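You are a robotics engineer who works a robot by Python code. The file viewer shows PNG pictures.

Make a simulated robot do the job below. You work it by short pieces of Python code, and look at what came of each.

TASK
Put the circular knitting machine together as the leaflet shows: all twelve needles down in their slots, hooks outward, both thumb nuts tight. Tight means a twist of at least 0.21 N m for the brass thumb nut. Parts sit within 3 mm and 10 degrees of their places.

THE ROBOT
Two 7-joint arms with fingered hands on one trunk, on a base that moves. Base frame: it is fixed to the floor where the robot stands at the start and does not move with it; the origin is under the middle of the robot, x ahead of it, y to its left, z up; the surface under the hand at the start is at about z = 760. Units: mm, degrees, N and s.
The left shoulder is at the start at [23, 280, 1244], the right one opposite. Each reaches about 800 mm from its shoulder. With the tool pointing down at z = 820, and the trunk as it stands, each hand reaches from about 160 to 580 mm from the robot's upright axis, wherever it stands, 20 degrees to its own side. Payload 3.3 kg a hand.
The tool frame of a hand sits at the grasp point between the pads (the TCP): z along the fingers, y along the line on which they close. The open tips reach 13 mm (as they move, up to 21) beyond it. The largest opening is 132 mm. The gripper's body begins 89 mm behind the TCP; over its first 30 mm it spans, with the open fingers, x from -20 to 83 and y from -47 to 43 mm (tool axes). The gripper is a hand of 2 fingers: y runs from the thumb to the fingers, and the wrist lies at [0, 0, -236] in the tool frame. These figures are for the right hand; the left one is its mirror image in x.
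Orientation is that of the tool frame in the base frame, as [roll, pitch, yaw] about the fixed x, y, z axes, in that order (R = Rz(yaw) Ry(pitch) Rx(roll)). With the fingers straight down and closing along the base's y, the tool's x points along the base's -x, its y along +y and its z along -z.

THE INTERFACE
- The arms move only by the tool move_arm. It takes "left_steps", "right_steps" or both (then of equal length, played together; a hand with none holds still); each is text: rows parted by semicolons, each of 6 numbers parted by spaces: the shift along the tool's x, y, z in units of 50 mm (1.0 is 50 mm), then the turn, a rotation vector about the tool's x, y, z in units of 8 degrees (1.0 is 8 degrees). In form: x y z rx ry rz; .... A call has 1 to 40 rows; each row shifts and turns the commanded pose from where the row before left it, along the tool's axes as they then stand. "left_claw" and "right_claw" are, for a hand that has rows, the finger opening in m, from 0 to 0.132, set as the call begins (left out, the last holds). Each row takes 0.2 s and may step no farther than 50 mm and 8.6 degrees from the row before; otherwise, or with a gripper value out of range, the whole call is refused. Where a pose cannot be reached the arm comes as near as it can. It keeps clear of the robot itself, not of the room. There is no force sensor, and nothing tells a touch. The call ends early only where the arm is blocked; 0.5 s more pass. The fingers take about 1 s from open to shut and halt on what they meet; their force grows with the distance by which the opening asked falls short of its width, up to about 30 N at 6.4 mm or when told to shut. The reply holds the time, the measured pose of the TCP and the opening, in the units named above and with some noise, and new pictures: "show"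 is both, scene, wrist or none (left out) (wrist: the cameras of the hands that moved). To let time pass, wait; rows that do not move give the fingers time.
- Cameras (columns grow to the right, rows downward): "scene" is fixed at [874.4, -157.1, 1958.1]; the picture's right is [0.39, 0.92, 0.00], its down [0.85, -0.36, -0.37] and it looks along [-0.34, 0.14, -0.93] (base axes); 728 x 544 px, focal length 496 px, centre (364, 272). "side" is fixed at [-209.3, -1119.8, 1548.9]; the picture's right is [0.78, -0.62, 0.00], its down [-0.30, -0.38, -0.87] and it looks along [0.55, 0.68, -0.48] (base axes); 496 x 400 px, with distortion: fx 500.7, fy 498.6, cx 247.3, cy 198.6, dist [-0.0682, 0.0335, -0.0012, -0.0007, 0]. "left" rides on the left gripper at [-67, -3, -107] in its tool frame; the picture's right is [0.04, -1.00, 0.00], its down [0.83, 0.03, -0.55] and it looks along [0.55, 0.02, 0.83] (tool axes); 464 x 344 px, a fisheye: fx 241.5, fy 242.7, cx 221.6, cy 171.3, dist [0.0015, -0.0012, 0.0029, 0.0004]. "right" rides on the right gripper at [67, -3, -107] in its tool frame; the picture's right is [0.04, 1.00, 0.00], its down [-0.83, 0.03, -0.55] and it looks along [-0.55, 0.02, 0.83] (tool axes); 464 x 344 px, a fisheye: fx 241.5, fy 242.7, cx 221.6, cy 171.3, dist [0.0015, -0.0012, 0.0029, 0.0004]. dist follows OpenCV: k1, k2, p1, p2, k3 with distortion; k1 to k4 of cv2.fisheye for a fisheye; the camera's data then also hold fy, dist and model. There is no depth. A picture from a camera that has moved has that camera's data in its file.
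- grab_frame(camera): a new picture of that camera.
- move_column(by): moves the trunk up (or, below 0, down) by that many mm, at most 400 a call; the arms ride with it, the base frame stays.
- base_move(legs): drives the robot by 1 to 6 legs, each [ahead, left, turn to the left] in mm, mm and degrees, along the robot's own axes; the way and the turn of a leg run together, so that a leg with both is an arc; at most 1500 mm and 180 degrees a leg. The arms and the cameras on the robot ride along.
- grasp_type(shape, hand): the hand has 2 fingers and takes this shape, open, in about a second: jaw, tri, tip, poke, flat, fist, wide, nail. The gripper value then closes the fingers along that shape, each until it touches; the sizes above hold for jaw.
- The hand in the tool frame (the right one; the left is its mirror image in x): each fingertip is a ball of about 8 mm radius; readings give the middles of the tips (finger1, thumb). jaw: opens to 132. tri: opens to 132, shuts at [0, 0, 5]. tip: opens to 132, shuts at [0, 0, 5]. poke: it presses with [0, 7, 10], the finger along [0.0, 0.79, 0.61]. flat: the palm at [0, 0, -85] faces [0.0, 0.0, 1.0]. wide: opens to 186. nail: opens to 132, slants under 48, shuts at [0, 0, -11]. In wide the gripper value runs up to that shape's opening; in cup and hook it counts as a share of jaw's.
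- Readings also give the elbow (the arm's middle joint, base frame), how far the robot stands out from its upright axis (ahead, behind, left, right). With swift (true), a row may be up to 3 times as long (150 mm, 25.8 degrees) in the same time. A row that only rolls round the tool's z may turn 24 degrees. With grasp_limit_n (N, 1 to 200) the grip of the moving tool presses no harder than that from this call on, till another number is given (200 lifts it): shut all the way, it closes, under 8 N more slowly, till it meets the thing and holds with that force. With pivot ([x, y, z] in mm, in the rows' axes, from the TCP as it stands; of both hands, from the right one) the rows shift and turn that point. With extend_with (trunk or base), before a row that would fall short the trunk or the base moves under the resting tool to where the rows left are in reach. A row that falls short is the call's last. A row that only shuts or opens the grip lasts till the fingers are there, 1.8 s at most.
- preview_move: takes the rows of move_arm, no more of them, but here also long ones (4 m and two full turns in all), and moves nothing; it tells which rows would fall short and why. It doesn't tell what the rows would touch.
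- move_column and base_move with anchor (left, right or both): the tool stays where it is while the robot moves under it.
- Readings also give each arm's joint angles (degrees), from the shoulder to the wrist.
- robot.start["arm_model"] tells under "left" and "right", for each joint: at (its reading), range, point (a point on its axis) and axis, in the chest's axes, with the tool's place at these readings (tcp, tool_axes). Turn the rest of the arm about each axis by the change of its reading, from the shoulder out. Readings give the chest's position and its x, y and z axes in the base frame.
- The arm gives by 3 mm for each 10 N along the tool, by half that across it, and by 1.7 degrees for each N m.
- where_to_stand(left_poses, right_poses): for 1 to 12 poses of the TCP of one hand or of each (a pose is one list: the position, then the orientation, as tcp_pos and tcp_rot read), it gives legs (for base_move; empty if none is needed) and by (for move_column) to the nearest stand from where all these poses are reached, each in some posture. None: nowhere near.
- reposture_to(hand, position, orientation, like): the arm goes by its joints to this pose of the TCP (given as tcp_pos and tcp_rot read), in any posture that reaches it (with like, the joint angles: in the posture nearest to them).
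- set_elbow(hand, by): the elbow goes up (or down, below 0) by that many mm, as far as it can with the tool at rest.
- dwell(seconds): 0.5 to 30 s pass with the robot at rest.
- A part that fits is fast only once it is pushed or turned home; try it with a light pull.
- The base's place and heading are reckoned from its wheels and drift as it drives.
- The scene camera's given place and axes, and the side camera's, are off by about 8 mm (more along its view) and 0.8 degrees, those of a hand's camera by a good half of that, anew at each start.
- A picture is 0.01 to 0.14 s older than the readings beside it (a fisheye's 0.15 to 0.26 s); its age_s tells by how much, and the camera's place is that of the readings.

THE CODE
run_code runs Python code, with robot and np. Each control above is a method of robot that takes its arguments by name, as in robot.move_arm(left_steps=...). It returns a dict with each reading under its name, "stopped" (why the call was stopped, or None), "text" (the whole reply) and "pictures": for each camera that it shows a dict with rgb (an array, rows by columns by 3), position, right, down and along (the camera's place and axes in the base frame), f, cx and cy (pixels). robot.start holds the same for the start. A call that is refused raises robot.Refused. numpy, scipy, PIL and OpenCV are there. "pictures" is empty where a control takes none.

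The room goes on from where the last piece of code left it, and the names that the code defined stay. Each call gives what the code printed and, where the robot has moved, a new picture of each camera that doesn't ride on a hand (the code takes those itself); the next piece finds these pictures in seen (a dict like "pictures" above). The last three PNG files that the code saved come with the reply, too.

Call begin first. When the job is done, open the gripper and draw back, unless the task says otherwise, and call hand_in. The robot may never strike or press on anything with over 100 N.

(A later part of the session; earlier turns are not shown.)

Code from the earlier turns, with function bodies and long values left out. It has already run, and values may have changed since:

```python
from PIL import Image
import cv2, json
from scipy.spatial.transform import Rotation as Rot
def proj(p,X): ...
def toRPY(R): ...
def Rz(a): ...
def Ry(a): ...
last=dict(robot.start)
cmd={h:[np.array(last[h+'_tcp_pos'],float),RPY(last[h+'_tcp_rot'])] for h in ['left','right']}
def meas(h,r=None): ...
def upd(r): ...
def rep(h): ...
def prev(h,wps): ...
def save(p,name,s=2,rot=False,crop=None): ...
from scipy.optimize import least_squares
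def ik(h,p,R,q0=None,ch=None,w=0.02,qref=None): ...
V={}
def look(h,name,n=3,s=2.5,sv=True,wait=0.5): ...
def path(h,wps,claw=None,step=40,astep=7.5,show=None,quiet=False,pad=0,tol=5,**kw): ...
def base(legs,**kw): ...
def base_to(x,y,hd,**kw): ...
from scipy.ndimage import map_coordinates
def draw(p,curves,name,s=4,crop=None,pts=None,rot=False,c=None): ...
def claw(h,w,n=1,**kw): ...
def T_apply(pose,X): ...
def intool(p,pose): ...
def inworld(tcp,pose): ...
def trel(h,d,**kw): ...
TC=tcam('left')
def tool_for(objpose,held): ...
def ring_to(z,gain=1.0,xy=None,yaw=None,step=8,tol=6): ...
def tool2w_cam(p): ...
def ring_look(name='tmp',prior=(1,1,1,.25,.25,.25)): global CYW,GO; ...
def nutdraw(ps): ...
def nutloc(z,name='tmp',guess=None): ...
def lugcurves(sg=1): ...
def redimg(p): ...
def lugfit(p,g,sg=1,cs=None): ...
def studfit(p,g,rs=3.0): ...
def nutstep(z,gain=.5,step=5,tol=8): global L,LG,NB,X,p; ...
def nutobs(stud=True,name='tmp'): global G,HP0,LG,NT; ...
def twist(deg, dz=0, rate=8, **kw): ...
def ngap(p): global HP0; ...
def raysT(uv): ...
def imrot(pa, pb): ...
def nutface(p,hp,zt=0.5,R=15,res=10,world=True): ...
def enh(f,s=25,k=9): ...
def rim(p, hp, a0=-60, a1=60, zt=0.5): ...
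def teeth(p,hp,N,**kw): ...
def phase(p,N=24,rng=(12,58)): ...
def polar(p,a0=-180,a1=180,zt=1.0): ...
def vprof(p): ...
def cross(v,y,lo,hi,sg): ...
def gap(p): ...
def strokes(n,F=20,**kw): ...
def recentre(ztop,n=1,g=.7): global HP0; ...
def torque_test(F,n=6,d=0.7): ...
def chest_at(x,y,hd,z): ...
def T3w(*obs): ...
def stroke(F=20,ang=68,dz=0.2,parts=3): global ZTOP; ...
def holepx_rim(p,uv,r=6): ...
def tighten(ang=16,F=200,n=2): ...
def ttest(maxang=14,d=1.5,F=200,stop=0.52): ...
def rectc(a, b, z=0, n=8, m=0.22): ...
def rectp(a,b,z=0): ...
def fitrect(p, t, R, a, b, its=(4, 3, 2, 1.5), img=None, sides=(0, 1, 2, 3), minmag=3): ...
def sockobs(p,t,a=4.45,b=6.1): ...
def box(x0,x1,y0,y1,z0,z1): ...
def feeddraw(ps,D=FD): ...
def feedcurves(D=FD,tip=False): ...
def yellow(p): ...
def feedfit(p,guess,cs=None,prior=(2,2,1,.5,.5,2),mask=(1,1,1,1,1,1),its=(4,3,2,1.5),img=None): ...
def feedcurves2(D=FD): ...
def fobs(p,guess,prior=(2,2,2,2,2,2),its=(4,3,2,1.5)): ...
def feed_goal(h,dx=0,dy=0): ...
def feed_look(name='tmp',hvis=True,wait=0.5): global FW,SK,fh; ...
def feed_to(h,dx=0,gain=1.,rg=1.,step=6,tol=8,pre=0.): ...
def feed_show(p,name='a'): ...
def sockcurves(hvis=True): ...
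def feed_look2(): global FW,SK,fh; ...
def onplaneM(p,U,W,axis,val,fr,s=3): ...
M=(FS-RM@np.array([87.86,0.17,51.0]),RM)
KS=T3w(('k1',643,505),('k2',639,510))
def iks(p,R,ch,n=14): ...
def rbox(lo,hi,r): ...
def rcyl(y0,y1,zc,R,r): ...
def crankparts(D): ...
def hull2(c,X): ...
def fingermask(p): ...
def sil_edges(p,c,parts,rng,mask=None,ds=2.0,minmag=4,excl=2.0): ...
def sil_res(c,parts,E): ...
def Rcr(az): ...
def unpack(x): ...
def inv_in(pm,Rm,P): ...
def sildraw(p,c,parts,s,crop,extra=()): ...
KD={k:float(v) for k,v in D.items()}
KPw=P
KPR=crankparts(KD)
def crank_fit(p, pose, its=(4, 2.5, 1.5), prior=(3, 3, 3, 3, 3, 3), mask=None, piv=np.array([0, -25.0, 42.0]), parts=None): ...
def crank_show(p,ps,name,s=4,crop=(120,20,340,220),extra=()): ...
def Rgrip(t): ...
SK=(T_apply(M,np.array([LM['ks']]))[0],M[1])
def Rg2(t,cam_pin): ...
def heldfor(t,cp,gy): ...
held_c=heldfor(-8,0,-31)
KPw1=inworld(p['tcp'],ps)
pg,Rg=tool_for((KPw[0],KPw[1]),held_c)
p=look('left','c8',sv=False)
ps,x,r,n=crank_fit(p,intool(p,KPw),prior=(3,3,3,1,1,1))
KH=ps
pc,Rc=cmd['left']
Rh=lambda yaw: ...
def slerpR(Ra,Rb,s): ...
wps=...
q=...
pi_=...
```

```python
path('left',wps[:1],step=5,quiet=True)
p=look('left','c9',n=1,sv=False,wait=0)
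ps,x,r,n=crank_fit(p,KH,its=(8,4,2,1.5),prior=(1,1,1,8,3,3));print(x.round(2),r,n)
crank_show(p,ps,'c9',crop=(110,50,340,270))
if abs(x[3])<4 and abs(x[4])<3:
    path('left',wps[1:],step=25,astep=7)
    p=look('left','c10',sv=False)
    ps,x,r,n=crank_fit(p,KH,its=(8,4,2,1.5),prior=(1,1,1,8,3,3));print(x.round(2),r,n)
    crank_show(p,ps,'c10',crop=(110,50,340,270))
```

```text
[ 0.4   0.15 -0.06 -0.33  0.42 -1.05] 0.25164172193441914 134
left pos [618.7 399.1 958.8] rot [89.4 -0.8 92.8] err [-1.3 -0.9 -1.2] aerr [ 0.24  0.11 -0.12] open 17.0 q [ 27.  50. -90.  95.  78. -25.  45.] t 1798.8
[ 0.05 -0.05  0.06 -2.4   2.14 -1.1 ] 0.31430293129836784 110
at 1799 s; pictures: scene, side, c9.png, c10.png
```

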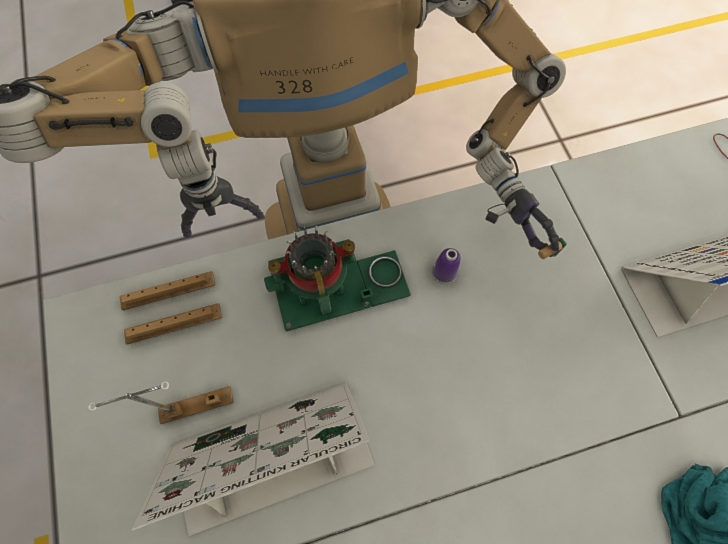

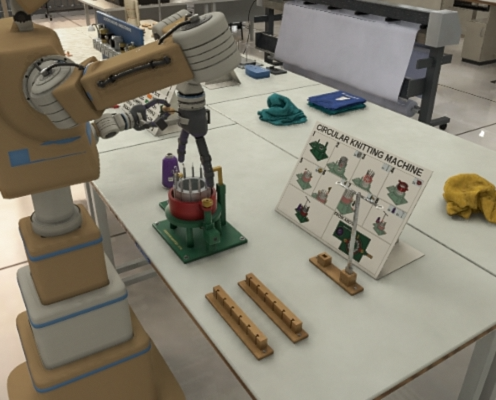

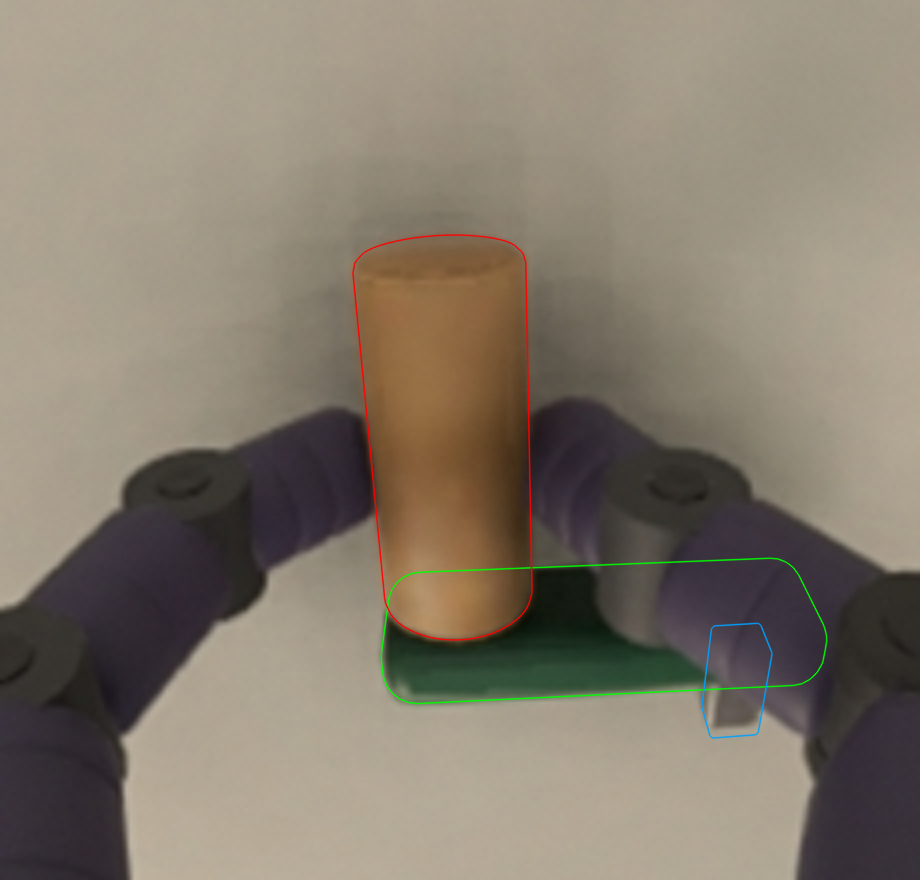

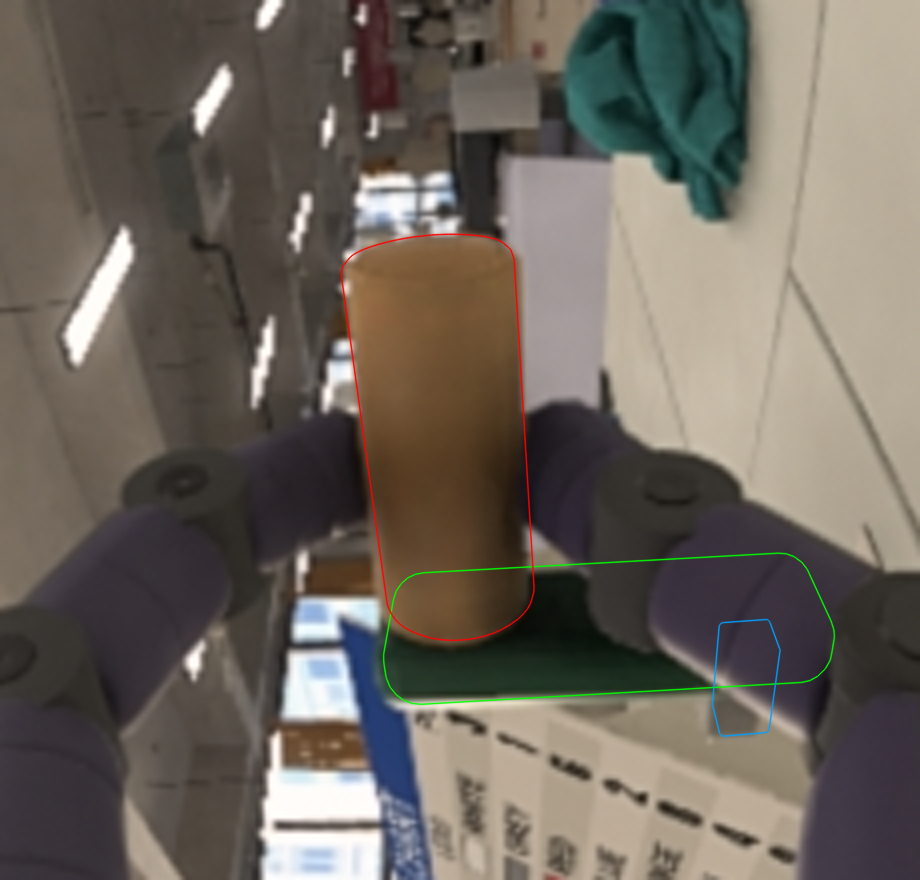

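```python
wps=[(np.array([620,350,1060.]),Rh(0)),(np.array([610,240,1070.]),Rh(-6.7))]
prev('left',wps)
path('left',wps,step=30)
print(last['stands out'],last['left_elbow'],last['right_elbow'])
base([[-215,0,0]])
base_to(-200,-450,-6.8)
p=look('left','c11',s=2)
```

```text
every row is in reach
left fingertips at the last pose, as now bent (base frame): [[613.0, 238.0, 1085.0], [612.0, 239.0, 1055.0]]
left pos [ 609.7  239.3 1070.1] rot [89.5 -0.4 76.1] err [-0.3 -0.7  0.1] aerr [-0.1   0.23 -0.12] open 17.0 q [ 33.  46. -79. 124.  65. -34.  20.] t 1801.4
[519.0, 309.0, 533.0, 533.0] [282.9, 515.3, 1071.4] [246.9, -423.6, 1364.6]
None [] [-129.5, 90.6, -6.6] [517.0, 295.0, 533.0, 533.0]
left pos [ 394.8  265.9 1069.6] rot [89.5 -0.4 76.1] err [0. 0. 0.] aerr [0. 0. 0.] open 17.0 q [ 32.  46. -79. 124.  65. -34.  20.] t 1803.4
right pos [ 117.5 -209.  1051.6] rot [-180.    -0.1  173.3] err [0. 0. 0.] aerr [0. 0. 0.] open 131.8 q [120.  46. -99. 137. -84.  23.  90.] t 1803.4
None [] [-201.1, -443.8, -6.5] [518.0, 294.0, 534.0, 532.0]
left pos [ 326.  -274.5 1070.9] rot [89.5 -0.4 76.3] err [0. 0. 0.] aerr [0. 0. 0.] open 17.0 q [ 32.  46. -79. 124.  65. -34.  20.] t 1806.7
right pos [  51.  -750.9 1051. ] rot [180.   -0.2 173.5] err [0. 0. 0.] aerr [0. 0. 0.] open 131.8 q [120.  46. -99. 136. -84.  23.  90.] t 1806.7
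at 1807 s; pictures: scene, side, c11.png
```

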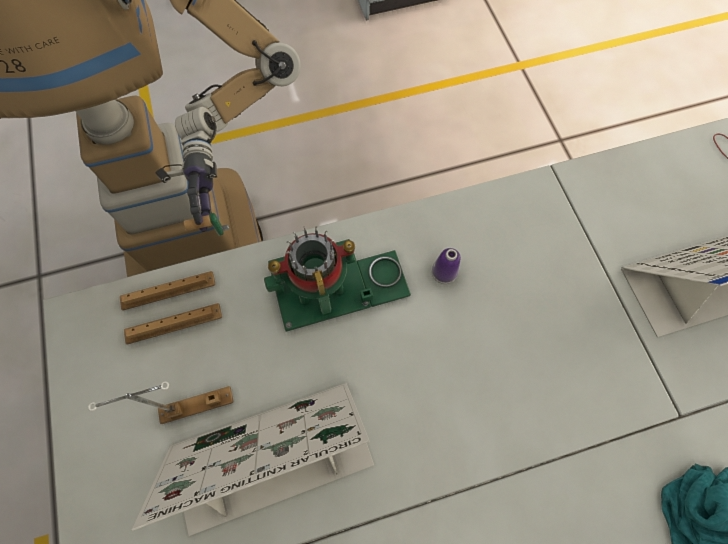

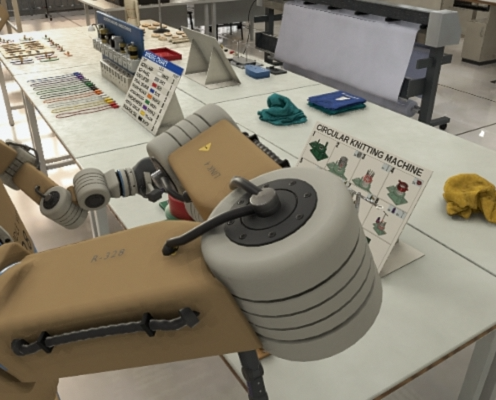

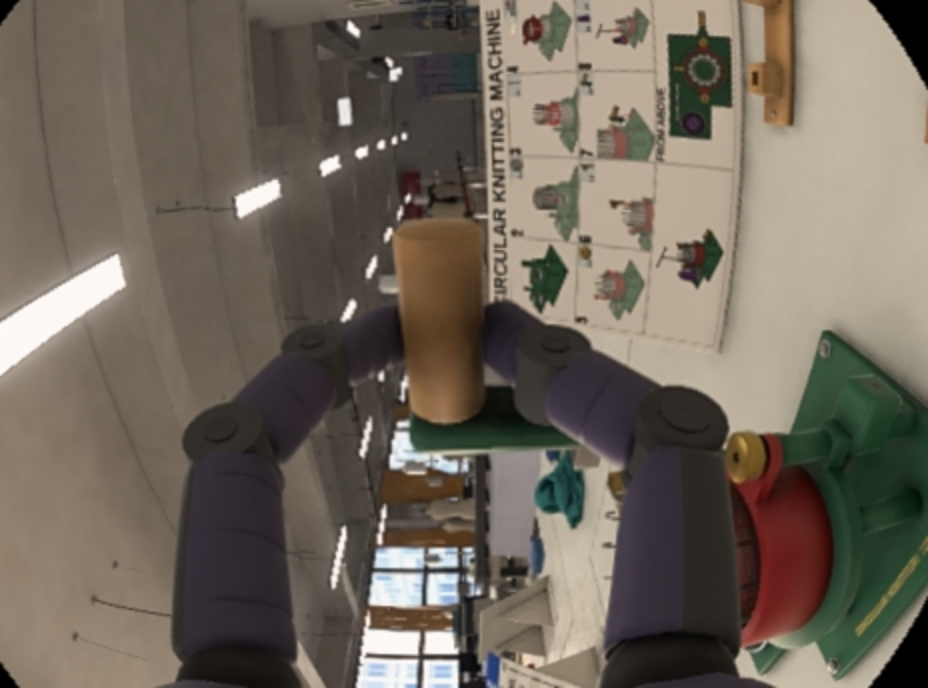

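```python
def kpose(d,SKp=None,H=None):
    S=SKp or SK;return tool_for((S[0]+S[1]@np.array(d,float),S[1]),H or KH)
w1=kpose([-10,-44,90]);w2=kpose([0,-44,15])
prev('left',[w1,w2])
path('left',[w1],step=25)
p=look('left','k1',sv=False)
path('left',[w2],step=15)
p=look('left','k2',sv=False)
sq=np.array([[-4.25,0,-4.25],[4.25,0,-4.25],[4.25,0,4.25],[-4.25,0,4.25],[-4.25,0,-4.25]])
for k in ('k1','k2'):
    draw(V[k],[T_apply(intool(V[k],SK),sq)],k,s=3,c=TC)
```

```text
every row is in reach
left fingertips at the last pose, as now bent (base frame): [[389.0, -288.0, 890.0], [388.0, -288.0, 861.0]]
left pos [ 376.  -285.1  951. ] rot [89.4 -0.3 76.1] err [ 0.56  0.08 -0.44] aerr [-0.22  0.16 -0.37] open 17.0 q [ 30.  34. -81.  88.  57. -18.  42.] t 1808.7
left pos [ 384.9 -288.   875.1] rot [89.5 -0.3 76.2] err [-0.47 -1.7  -1.34] aerr [-0.2   0.26 -0.27] open 17.0 q [ 27.  23. -78.  61.  55.  -4.  52.] t 1810.8
at 1811 s; pictures: scene, side, k1.png, k2.png
```

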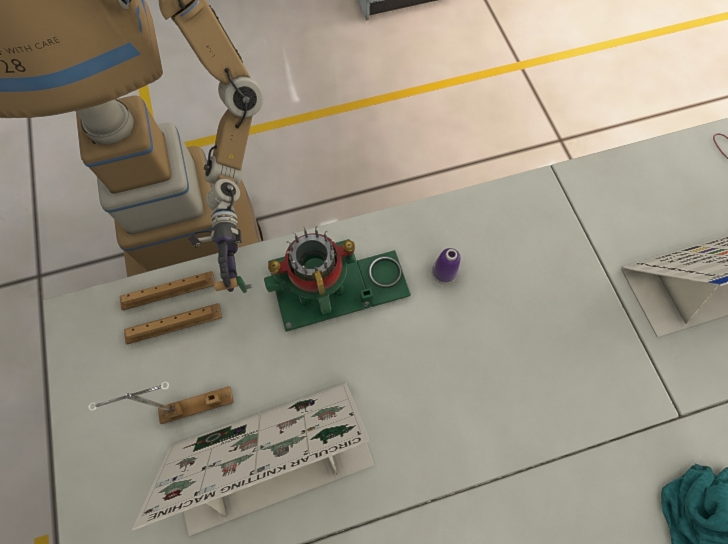

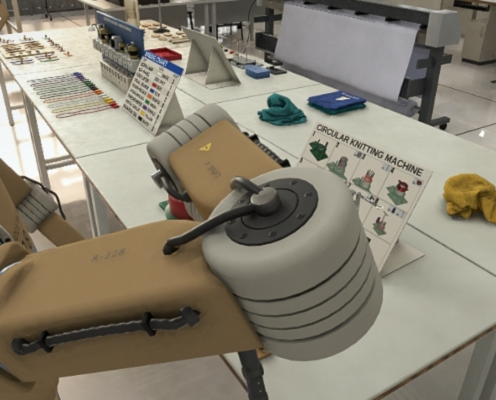

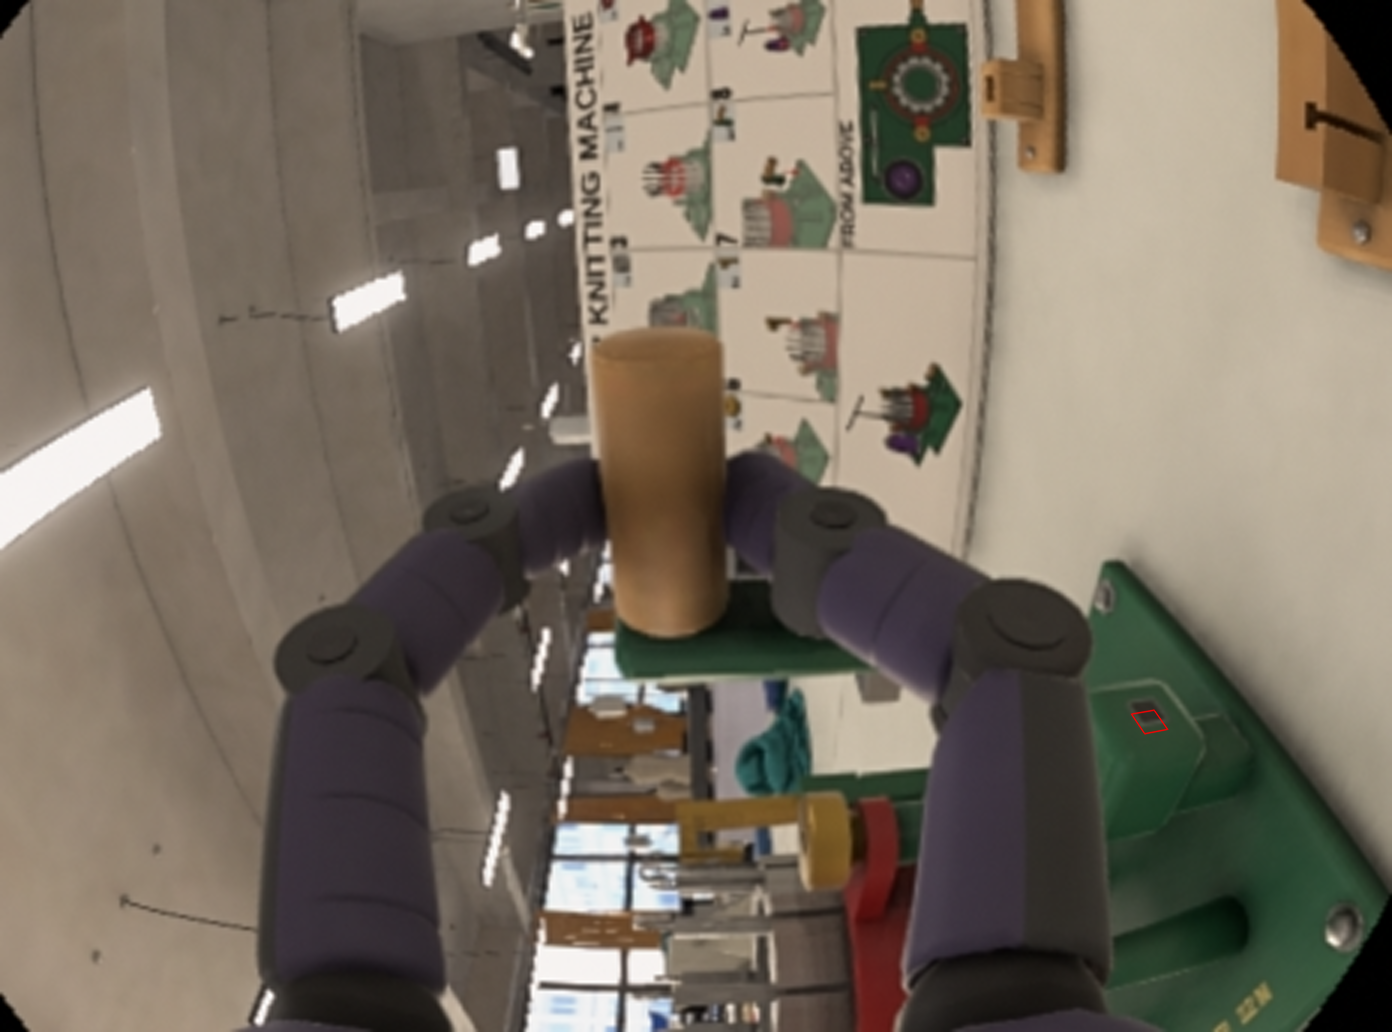

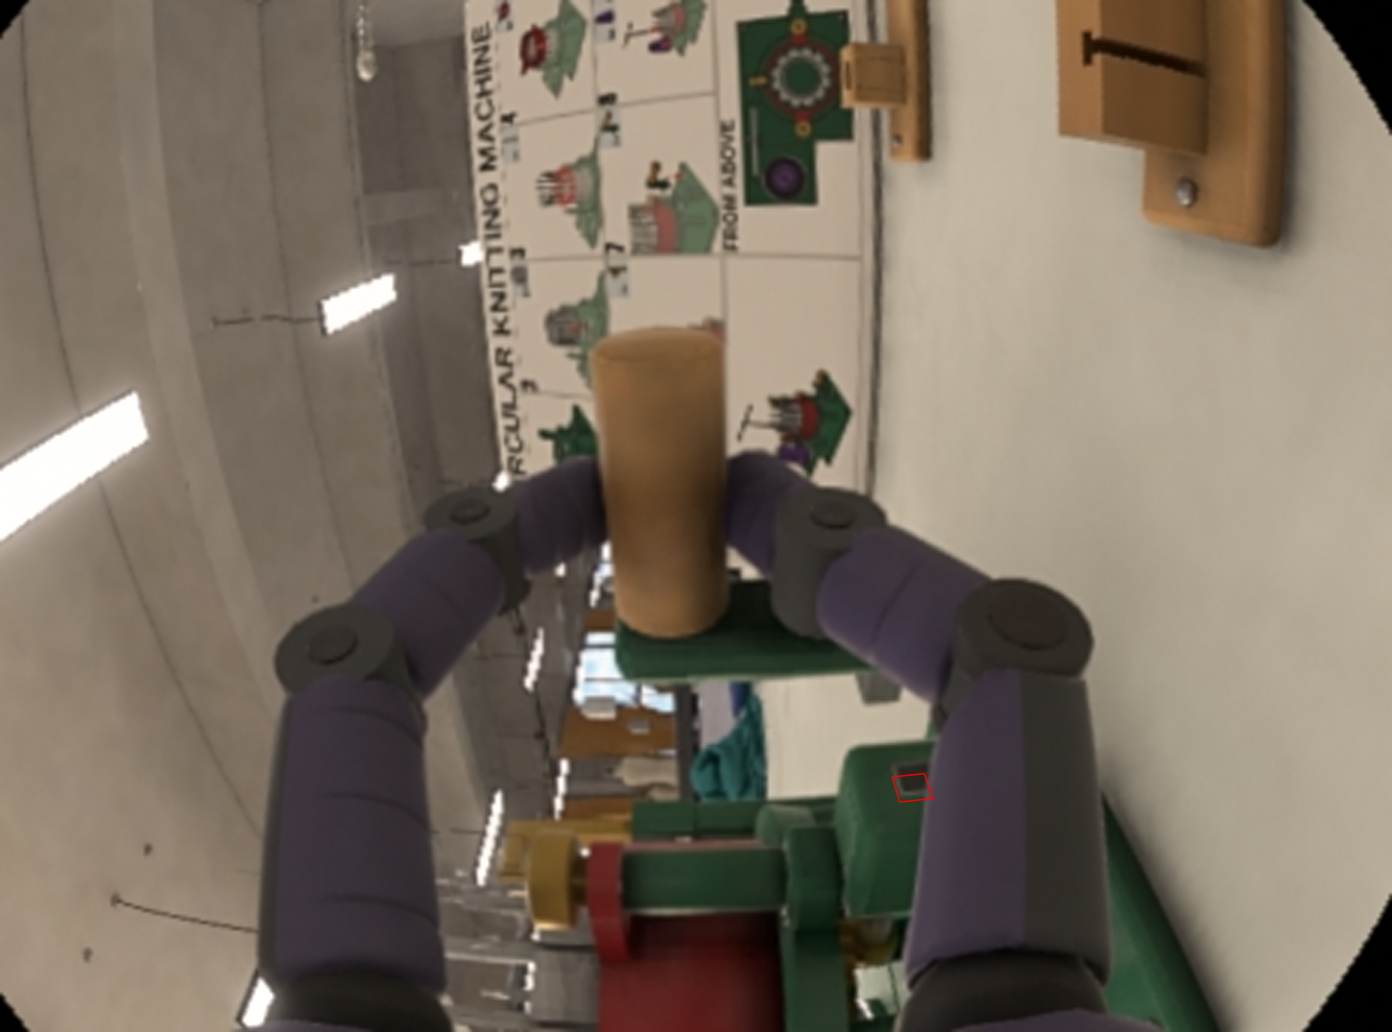

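```python
for nm,d in [('k3',[0,-44,0]),('k4',[-40,-34,0]),('k5',[35,-44,0]),('k6',[0,-30,0])]:
    path('left',[kpose(d)],step=15,quiet=True)
    p=look('left',nm,sv=False)
    ms=[meas('left')]
    for i in range(4):
        upd(robot.grab_frame(camera='left')) if False else upd(robot.dwell(seconds=0.5));ms.append(meas('left'))
    p['tcp']=(np.mean([m[0] for m in ms],0),Rot.from_matrix([m[1] for m in ms]).mean().as_matrix());print(nm,(p['tcp'][0]-cmd['left'][0]).round(2))
ims=[]
for k in ('k3','k4','k5','k6'):
    u,v=proj(TC,intool(V[k],SK)[0])[0].astype(int)
    ims.append(draw(V[k],[],None,s=8,c=TC,crop=(u-30,v-45,u+30,v+25)));print(k,u-30,v-45)
Image.fromarray(np.hstack(ims)).save('o.png');save(V['k6'],'k6',3)
```

```text
k3 [-0.83 -2.32  0.16]
k4 [ 0.25 -1.09 -1.4 ]
k5 [-0.43 -0.23 -2.26]
k6 [-1.95 -1.47 -1.74]
k3 255 219
k4 246 174
k5 261 257
k6 255 204
at 1826 s; pictures: scene, side, o.png, k6.png
```

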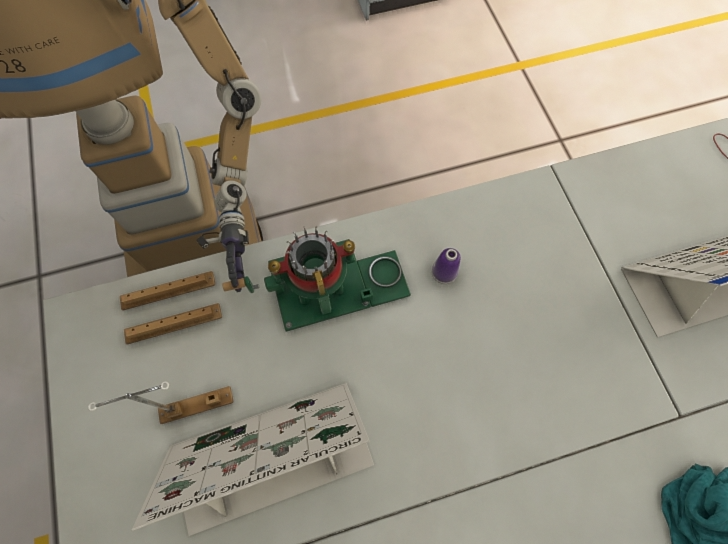

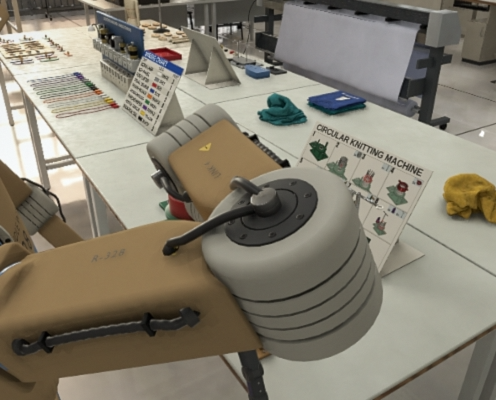

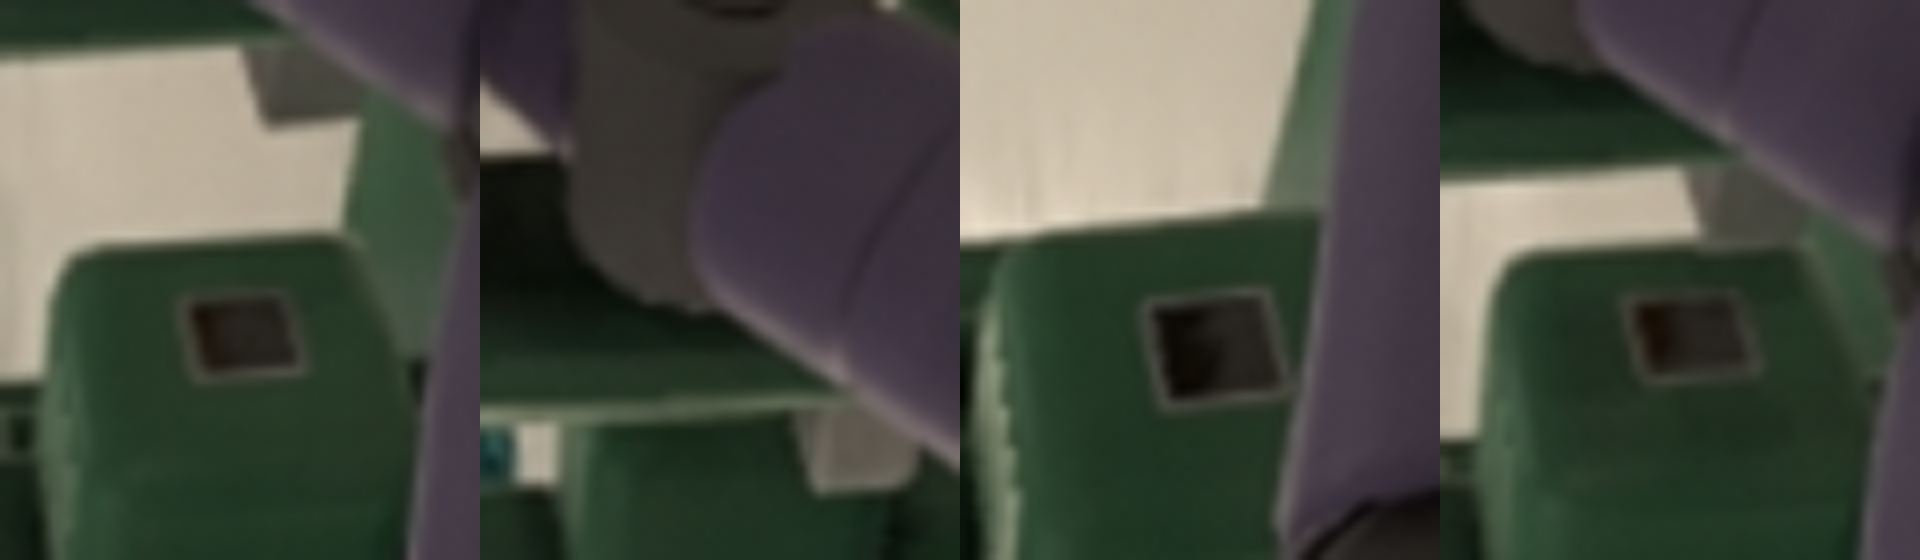

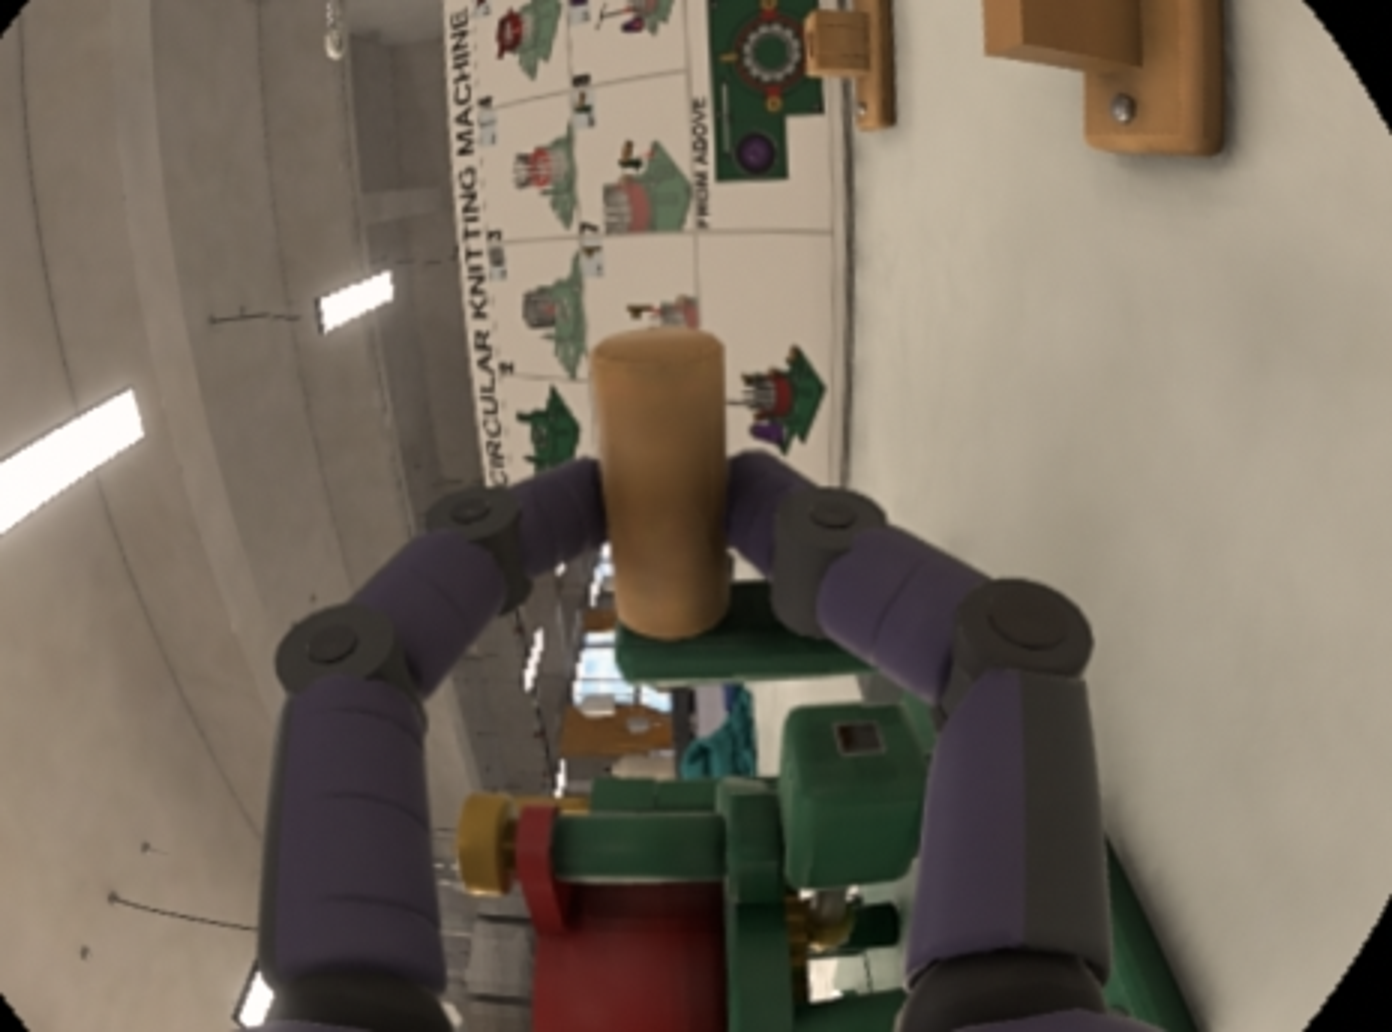

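```python
def ridge(p,X,rng=2.5,img=None,minmag=5):
    g=img;uv=proj(TC,X);t=np.gradient(uv,axis=0);t/=np.linalg.norm(t,axis=1)[:,None];n=np.c_[t[:,1],-t[:,0]];s=np.arange(-rng,rng+.01,.05);out=[]
    for i in range(len(X)):
        pp_=uv[i]+s[:,None]*n[i]
        f=lambda o:np.mean([map_coordinates(g,(pp_+o*n[i]+k*t[i]).T[::-1],order=3,prefilter=False) for k in (-.7,0,.7)],0)
        d=f(0)-.5*(f(1.5)+f(-1.5));j=np.argmax(d)
        if d[j]<minmag or j<2 or j>len(s)-3: continue
        out.append((i,uv[i]+s[j]*n[i],n[i]))
    return out
def sqsides(b,n=7,m=.3): return [S[:,[0,2,1]] for S in rectc(b,b,0,n,m)]
def sock_obs(p,ps,b,rng,mask=None,minmag=3):
    g=p['rgb'][...,0].astype(float);O=[]
    for S in sqsides(1.):
        for i,q,n in ridge(p,T_apply(ps,S*b),rng,g,minmag):
            if mask is not None and mask[int(round(q[1])),int(round(q[0]))]: continue
            O.append((S[i],q,n))
    return [np.array(a) for a in zip(*O)]
vs=['k1','k2','k3','k5','k6'];init={'k1':(1146,714),'k2':(912,777),'k3':((255+244/8)*3,(219+335/8)*3),'k5':((261+(1215-960)/8)*3,(257+348/8)*3),'k6':(861,738)}
X0=T3w(*[(k,*init[k]) for k in vs]);print(SK[0])
x=np.r_[np.zeros(3),0,0,5.,np.zeros(6*len(vs))]
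def un(x):
    S=(X0+x[:3],M[1]@Rz(x[3])@Ry(x[4]));out=[]
    for i,k in enumerate(vs):
        e=x[6+6*i:12+6*i];pm,Rm=V[k]['tcp'];out.append(inv_in(pm+e[:3],Rot.from_rotvec(np.radians(e[3:])).as_matrix()@Rm,S))
    return S,out
for rg in (2.5,2,1.2):
    S,Ps=un(x);Os=[sock_obs(V[k],ps,x[5],rg) for k,ps in zip(vs,Ps)]
    def f(x):
        S,Ps=un(x)
        return np.concatenate([((proj(TC,T_apply(ps,O[0]*x[5]))-O[1])*O[2]).sum(1) for ps,O in zip(Ps,Os)]+[x[3:4]/.5*.3,x[4:5]/3*.3,x[6:]/np.tile([.5,.5,.5,.15,.15,.15],len(vs))*.3])
    s=least_squares(f,x,loss='soft_l1',f_scale=.3);x=s.x
S,Ps=un(x);print(S[0],x[:6].round(2),x[6:].reshape(-1,6).round(2),np.median(np.abs(s.fun)),[len(O[0]) for O in Os]);SK2=S;SB=x[5]
for k,ps in zip(vs,Ps): print(k,ps[0].round(2),intool(V[k],SK2)[0].round(2))
FM=np.zeros((344,464),np.uint8)
for poly in ([(722,445),(780,450),(830,480),(890,490),(990,570),(1100,600),(1125,1031),(895,1031),(925,705),(860,665),(820,645),(770,625),(765,570),(722,545)],[(610,450),(560,455),(500,482),(420,495),(265,650),(250,1031),(460,1031),(435,700),(535,610),(535,575),(612,545)]):
    cv2.fillPoly(FM,[np.round(np.array(poly)/3).astype(np.int32)],1)
FM=cv2.dilate(FM,np.ones((3,3),np.uint8))>0
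ims=[]
for k in ['c8','c9','c11','k1','k2','k3','k4','k5','k6']:
    ps,x,r,n=crank_fit(V[k],KH,its=(2.5,1.5,1.5),prior=(1,1,1,2,2,2),mask=FM);print(k,x.round(2),round(r,2),n,T_apply(ps,np.array([[0,13.75,0]]))[0].round(2))
    if k in('k1','k2','k5'): ims.append(sildraw(V[k],TC,[T_apply(ps,X) for X in KPR],5,(185,100,315,250)))
Image.fromarray(np.hstack(ims)).save('o.png')
```

```text
[ 400.8 -211.5  818.5] [[0.5, -0.0], [0.2, 0.4], [0.7, 0.5], [-0.3, -1.4], [-1.2, 0.3]]
[ 398.15 -210.85  819.3 ]
[ 399.64 -212.88  818.92] [-1.16 -1.42  0.43 -0.34 -0.16  5.01] [[-0.49  0.1  -0.32 -0.02  0.1   0.04]
 [ 0.09 -0.03  0.66  0.05 -0.01 -0.01]
 [-0.32  0.18 -0.68 -0.04  0.03  0.04]
 [ 0.55 -0.42  0.1  -0.01 -0.02 -0.02]
 [ 0.17  0.08  0.2   0.03 -0.01  0.01]] 0.05696000671672952 [28, 22, 28, 28, 28]
k1 [  75.15 -132.34    6.01] [  75.04 -132.71    5.25]
k2 [ 75.89 -57.47  -4.14] [ 75.93 -56.75  -4.02]
k3 [ 76.87 -42.32  -3.15] [ 76.94 -43.06  -3.57]
k5 [ 70.67 -40.43 -38.85] [ 70.4  -40.36 -38.17]
k6 [ 62.35 -41.33  -0.65] [ 62.5  -41.1   -0.51]
c8 [-0.74 -0.18 -0.19 -0.3  -3.22  0.19] 0.15 125 [ 45.71 -42.91  -0.49]
c9 [ 0.38  0.11 -0.07 -0.38  0.45 -0.92] 0.23 115 [ 45.83 -42.89  -1.35]
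c11 [ 0.45 -0.07  0.38 -0.39  0.45  0.48] 0.25 107 [ 45.54 -42.44  -2.18]
k1 [-0.09 -0.01  0.31 -0.77  0.36 -0.88] 0.17 107 [ 45.37 -42.77  -1.72]
k2 [-3.13 -0.59  0.13 -0.49 -1.79 -2.07] 0.11 106 [ 44.88 -42.71  -2.32]
k3 [-0.21  0.09  0.05 -0.68  0.51 -0.98] 0.27 91 [ 45.51 -42.96  -1.9 ]
k4 [ 0.23  0.29  0.46 -0.7   0.84  0.28] 0.18 112 [ 45.62 -42.56  -2.57]
k5 [-2.45 -0.23  0.04 -0.5  -0.06 -3.04] 0.19 112 [ 45.22 -42.85  -2.3 ]
k6 [-0.75  0.09  0.01 -0.59  0.75 -0.8 ] 0.22 104 [ 45.48 -42.93  -2.75]
at 1826 s; pictures: o.png
```

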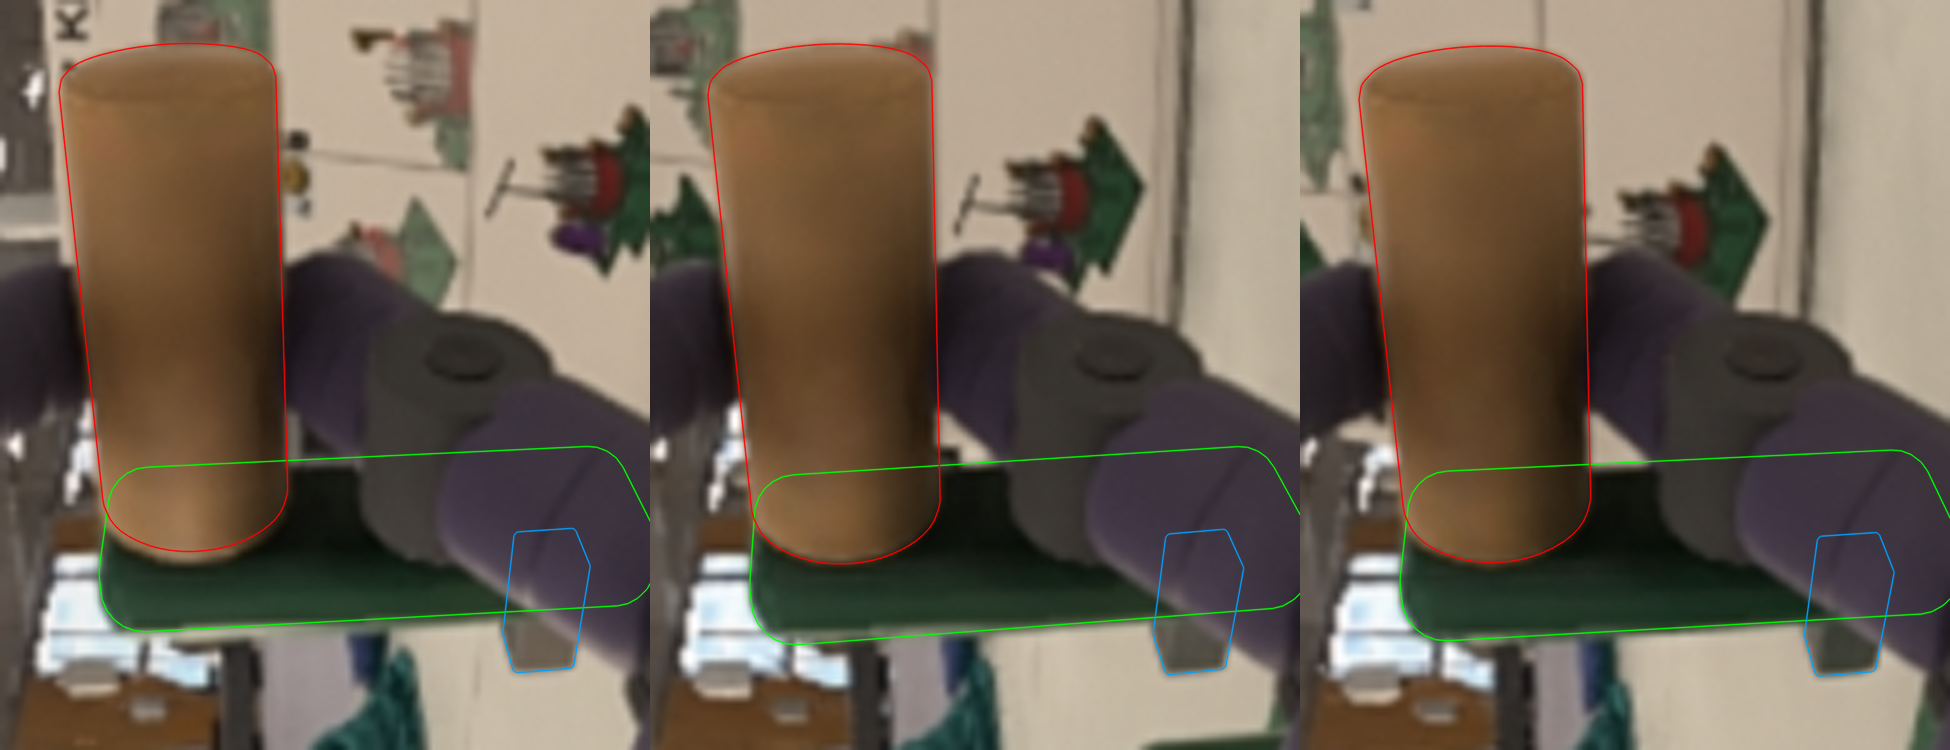

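```python
KH,_,_,_=crank_fit(V['k6'],KH,its=(2.5,1.5,1.5),prior=(.4,1,1,1,1,1),mask=FM)
KH0=KH;TIP=np.array([[0,KD['pl'],0.]])
def meanpose(n=3):
    ms=[meas('left')]
    for i in range(n): upd(robot.dwell(seconds=0.5));ms.append(meas('left'))
    return (np.mean([m[0] for m in ms],0),Rot.from_matrix([m[1] for m in ms]).mean().as_matrix())
def klook(name,n=2,fitc=True,show=True):
    global KH,KS
    p=look('left',name,sv=False);p['tcp']=meanpose(n)
    if fitc: KH,x,r,nn=crank_fit(p,KH,its=(2,1.5),prior=(.15,.4,.4,.5,.5,.5),mask=FM)
    m=FM.astype(np.uint8).copy()
    for X in KPR: cv2.fillPoly(m,[np.round(hull2(TC,T_apply(KH,X))).astype(np.int32)],1)
    m=cv2.dilate(m,np.ones((3,3),np.uint8))>0
    S0=intool(p,SK2);x=np.zeros(3)
    for rg in (2.5,1.5):
        O=sock_obs(p,(S0[0]+x,S0[1]),SB,rg,m)
        if len(O)==0 or len(O[0])<4: break
        x=least_squares(lambda x:np.r_[((proj(TC,T_apply((S0[0]+x,S0[1]),O[0]*SB))-O[1])*O[2]).sum(1),x/.7*.3],x,loss='soft_l1',f_scale=.3).x
    KS=(S0[0]+x,S0[1]);tip=T_apply(KH,TIP)[0];d=KS[1].T@(tip-KS[0])
    print(name,'tip-socket',d.round(2),'rot',np.degrees(Rot.from_matrix(KS[1].T@KH[1]).as_rotvec()).round(1),'vis corr',(KS[1].T@x).round(2),len(O[0]) if len(O) else 0,'tip',tip.round(2),'lag',(SK2[1].T@(p['tcp'][0]-cmd['left'][0])).round(1))
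    if show:
        cr=(240,195,330,275)
        a=sildraw(p,TC,[T_apply(KH,X) for X in KPR],8,cr,extra=[(T_apply(KS,sq/4.25*SB),(255,255,0))])
        b=draw(dict(p,rgb=np.clip(p['rgb'].astype(float)*1.6,0,255).astype(np.uint8)),[],None,s=8,crop=cr,c=TC)
        Image.fromarray(np.hstack([a,b])).save(name+'.png')
    return d
def kmove(dd,rot=None,tol=8):
    pc,Rc=cmd['left'];pn=pc+SK2[1]@np.array(dd,float);Rn=Rc
    if rot is not None:
        Q=Rot.from_rotvec(np.radians(SK2[1]@np.array(rot,float))).as_matrix();t=T_apply(KH,TIP)[0];Rn=Q@Rc;pn=pn+Rc@t-Rn@t
    path('left',[(pn,Rn)],step=4,quiet=True,tol=tol)
d=klook('k7')
rot=-np.degrees(Rot.from_matrix(KS[1].T@KH[1]).as_rotvec())
kmove(np.array([0,-7,0])-d,rot*.7)
d=klook('k8')
```

```text
k7 tip-socket [ -3.56 -16.08  -1.47] rot [-0.5  0.8 -0.4] vis corr [-0.44 -0.2  -0.17] 28 tip [ 45.78 -42.65  -2.52] lag [-1.8 -1.6 -1.7]
k8 tip-socket [ 1.21 -6.07 -0.29] rot [-0.2  0.3 -0.1] vis corr [ 0.68 -0.31 -0.37] 20 tip [ 45.63 -42.64  -2.59] lag [ 0.7 -0.8 -2.4]
at 1830 s; pictures: scene, side, k7.png, k8.png
```

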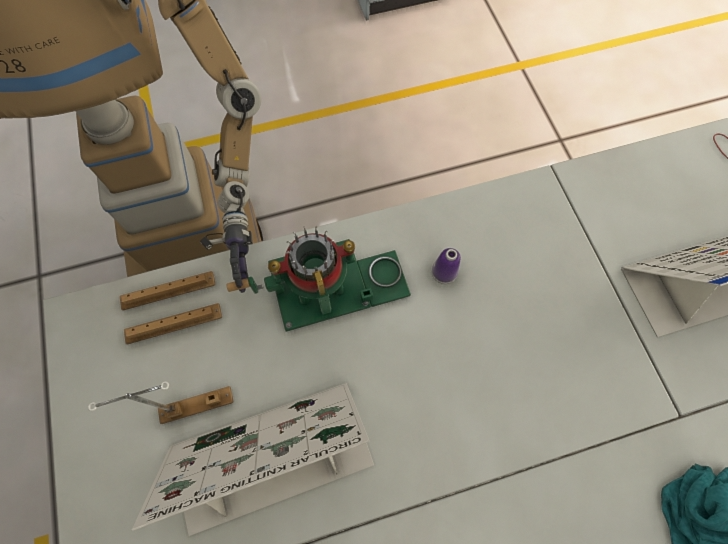

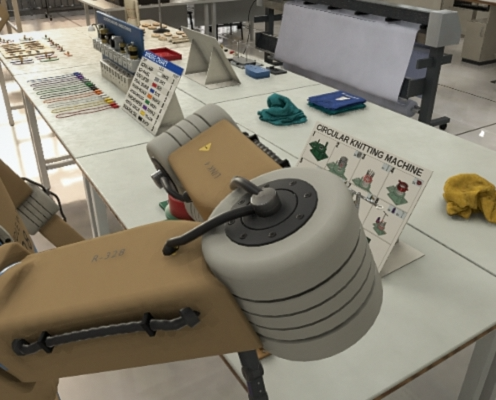

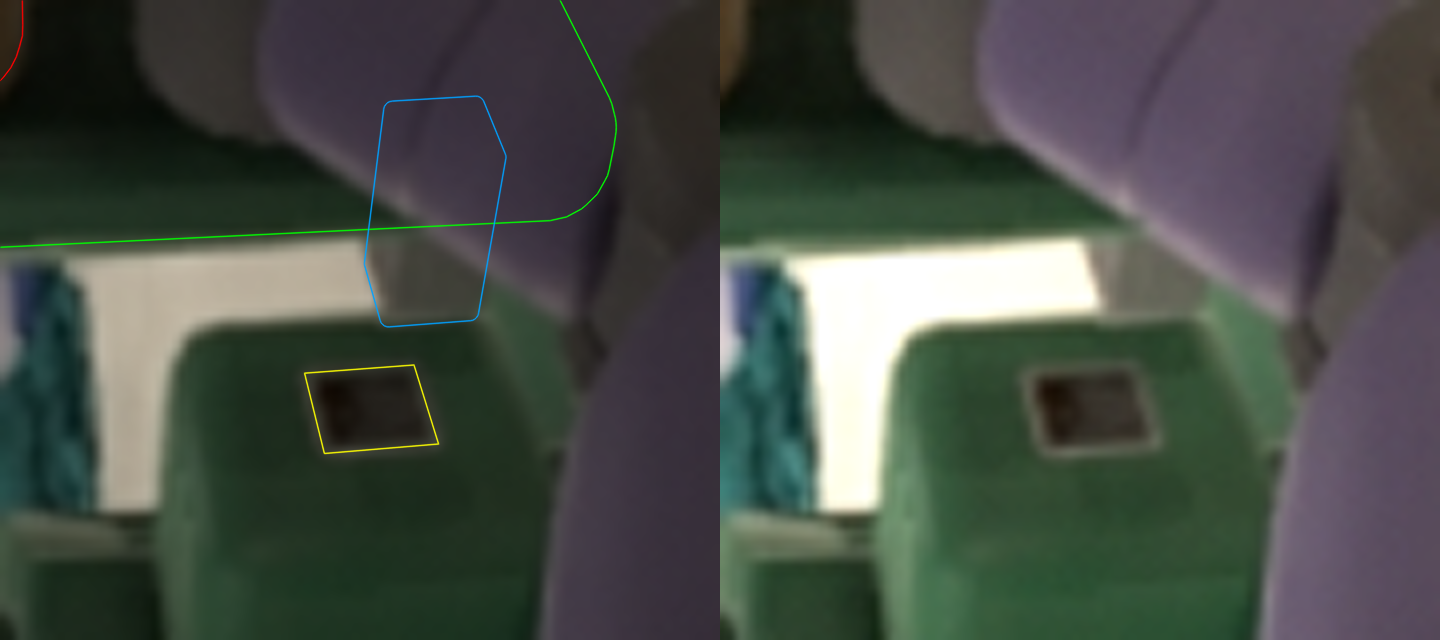

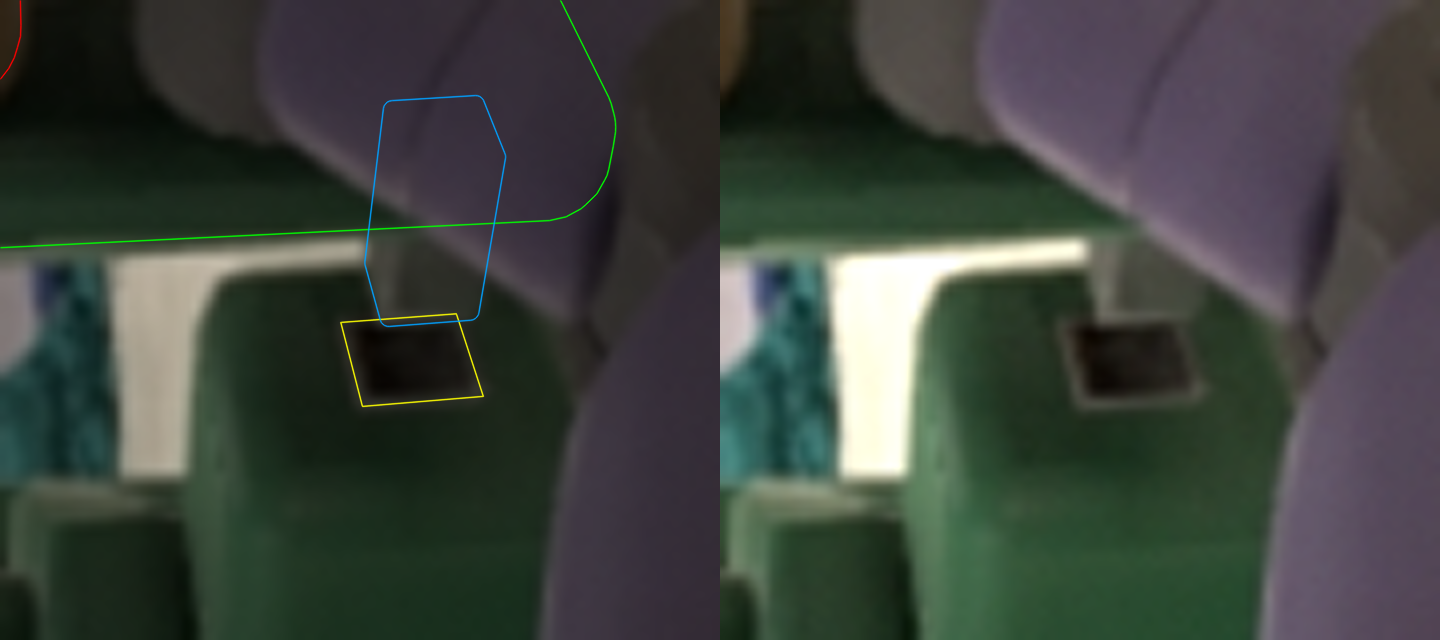

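```python
kmove(np.array([-0.6,-2.8,0])-d)
d=klook('k9',fitc=False)
e=np.array([-0.6,-2.0,0])-d
if np.abs(e).max()>0.5:
    kmove(e*.7);d=klook('k10',fitc=False)
```

```text
k9 tip-socket [-0.25 -2.34 -0.27] rot [-0.2  0.3 -0.1] vis corr [-0.93  0.66 -0.01] 15 tip [ 45.63 -42.64  -2.59] lag [-0.5  0.6 -2.3]
at 1832 s; pictures: scene, side, k9.png
```

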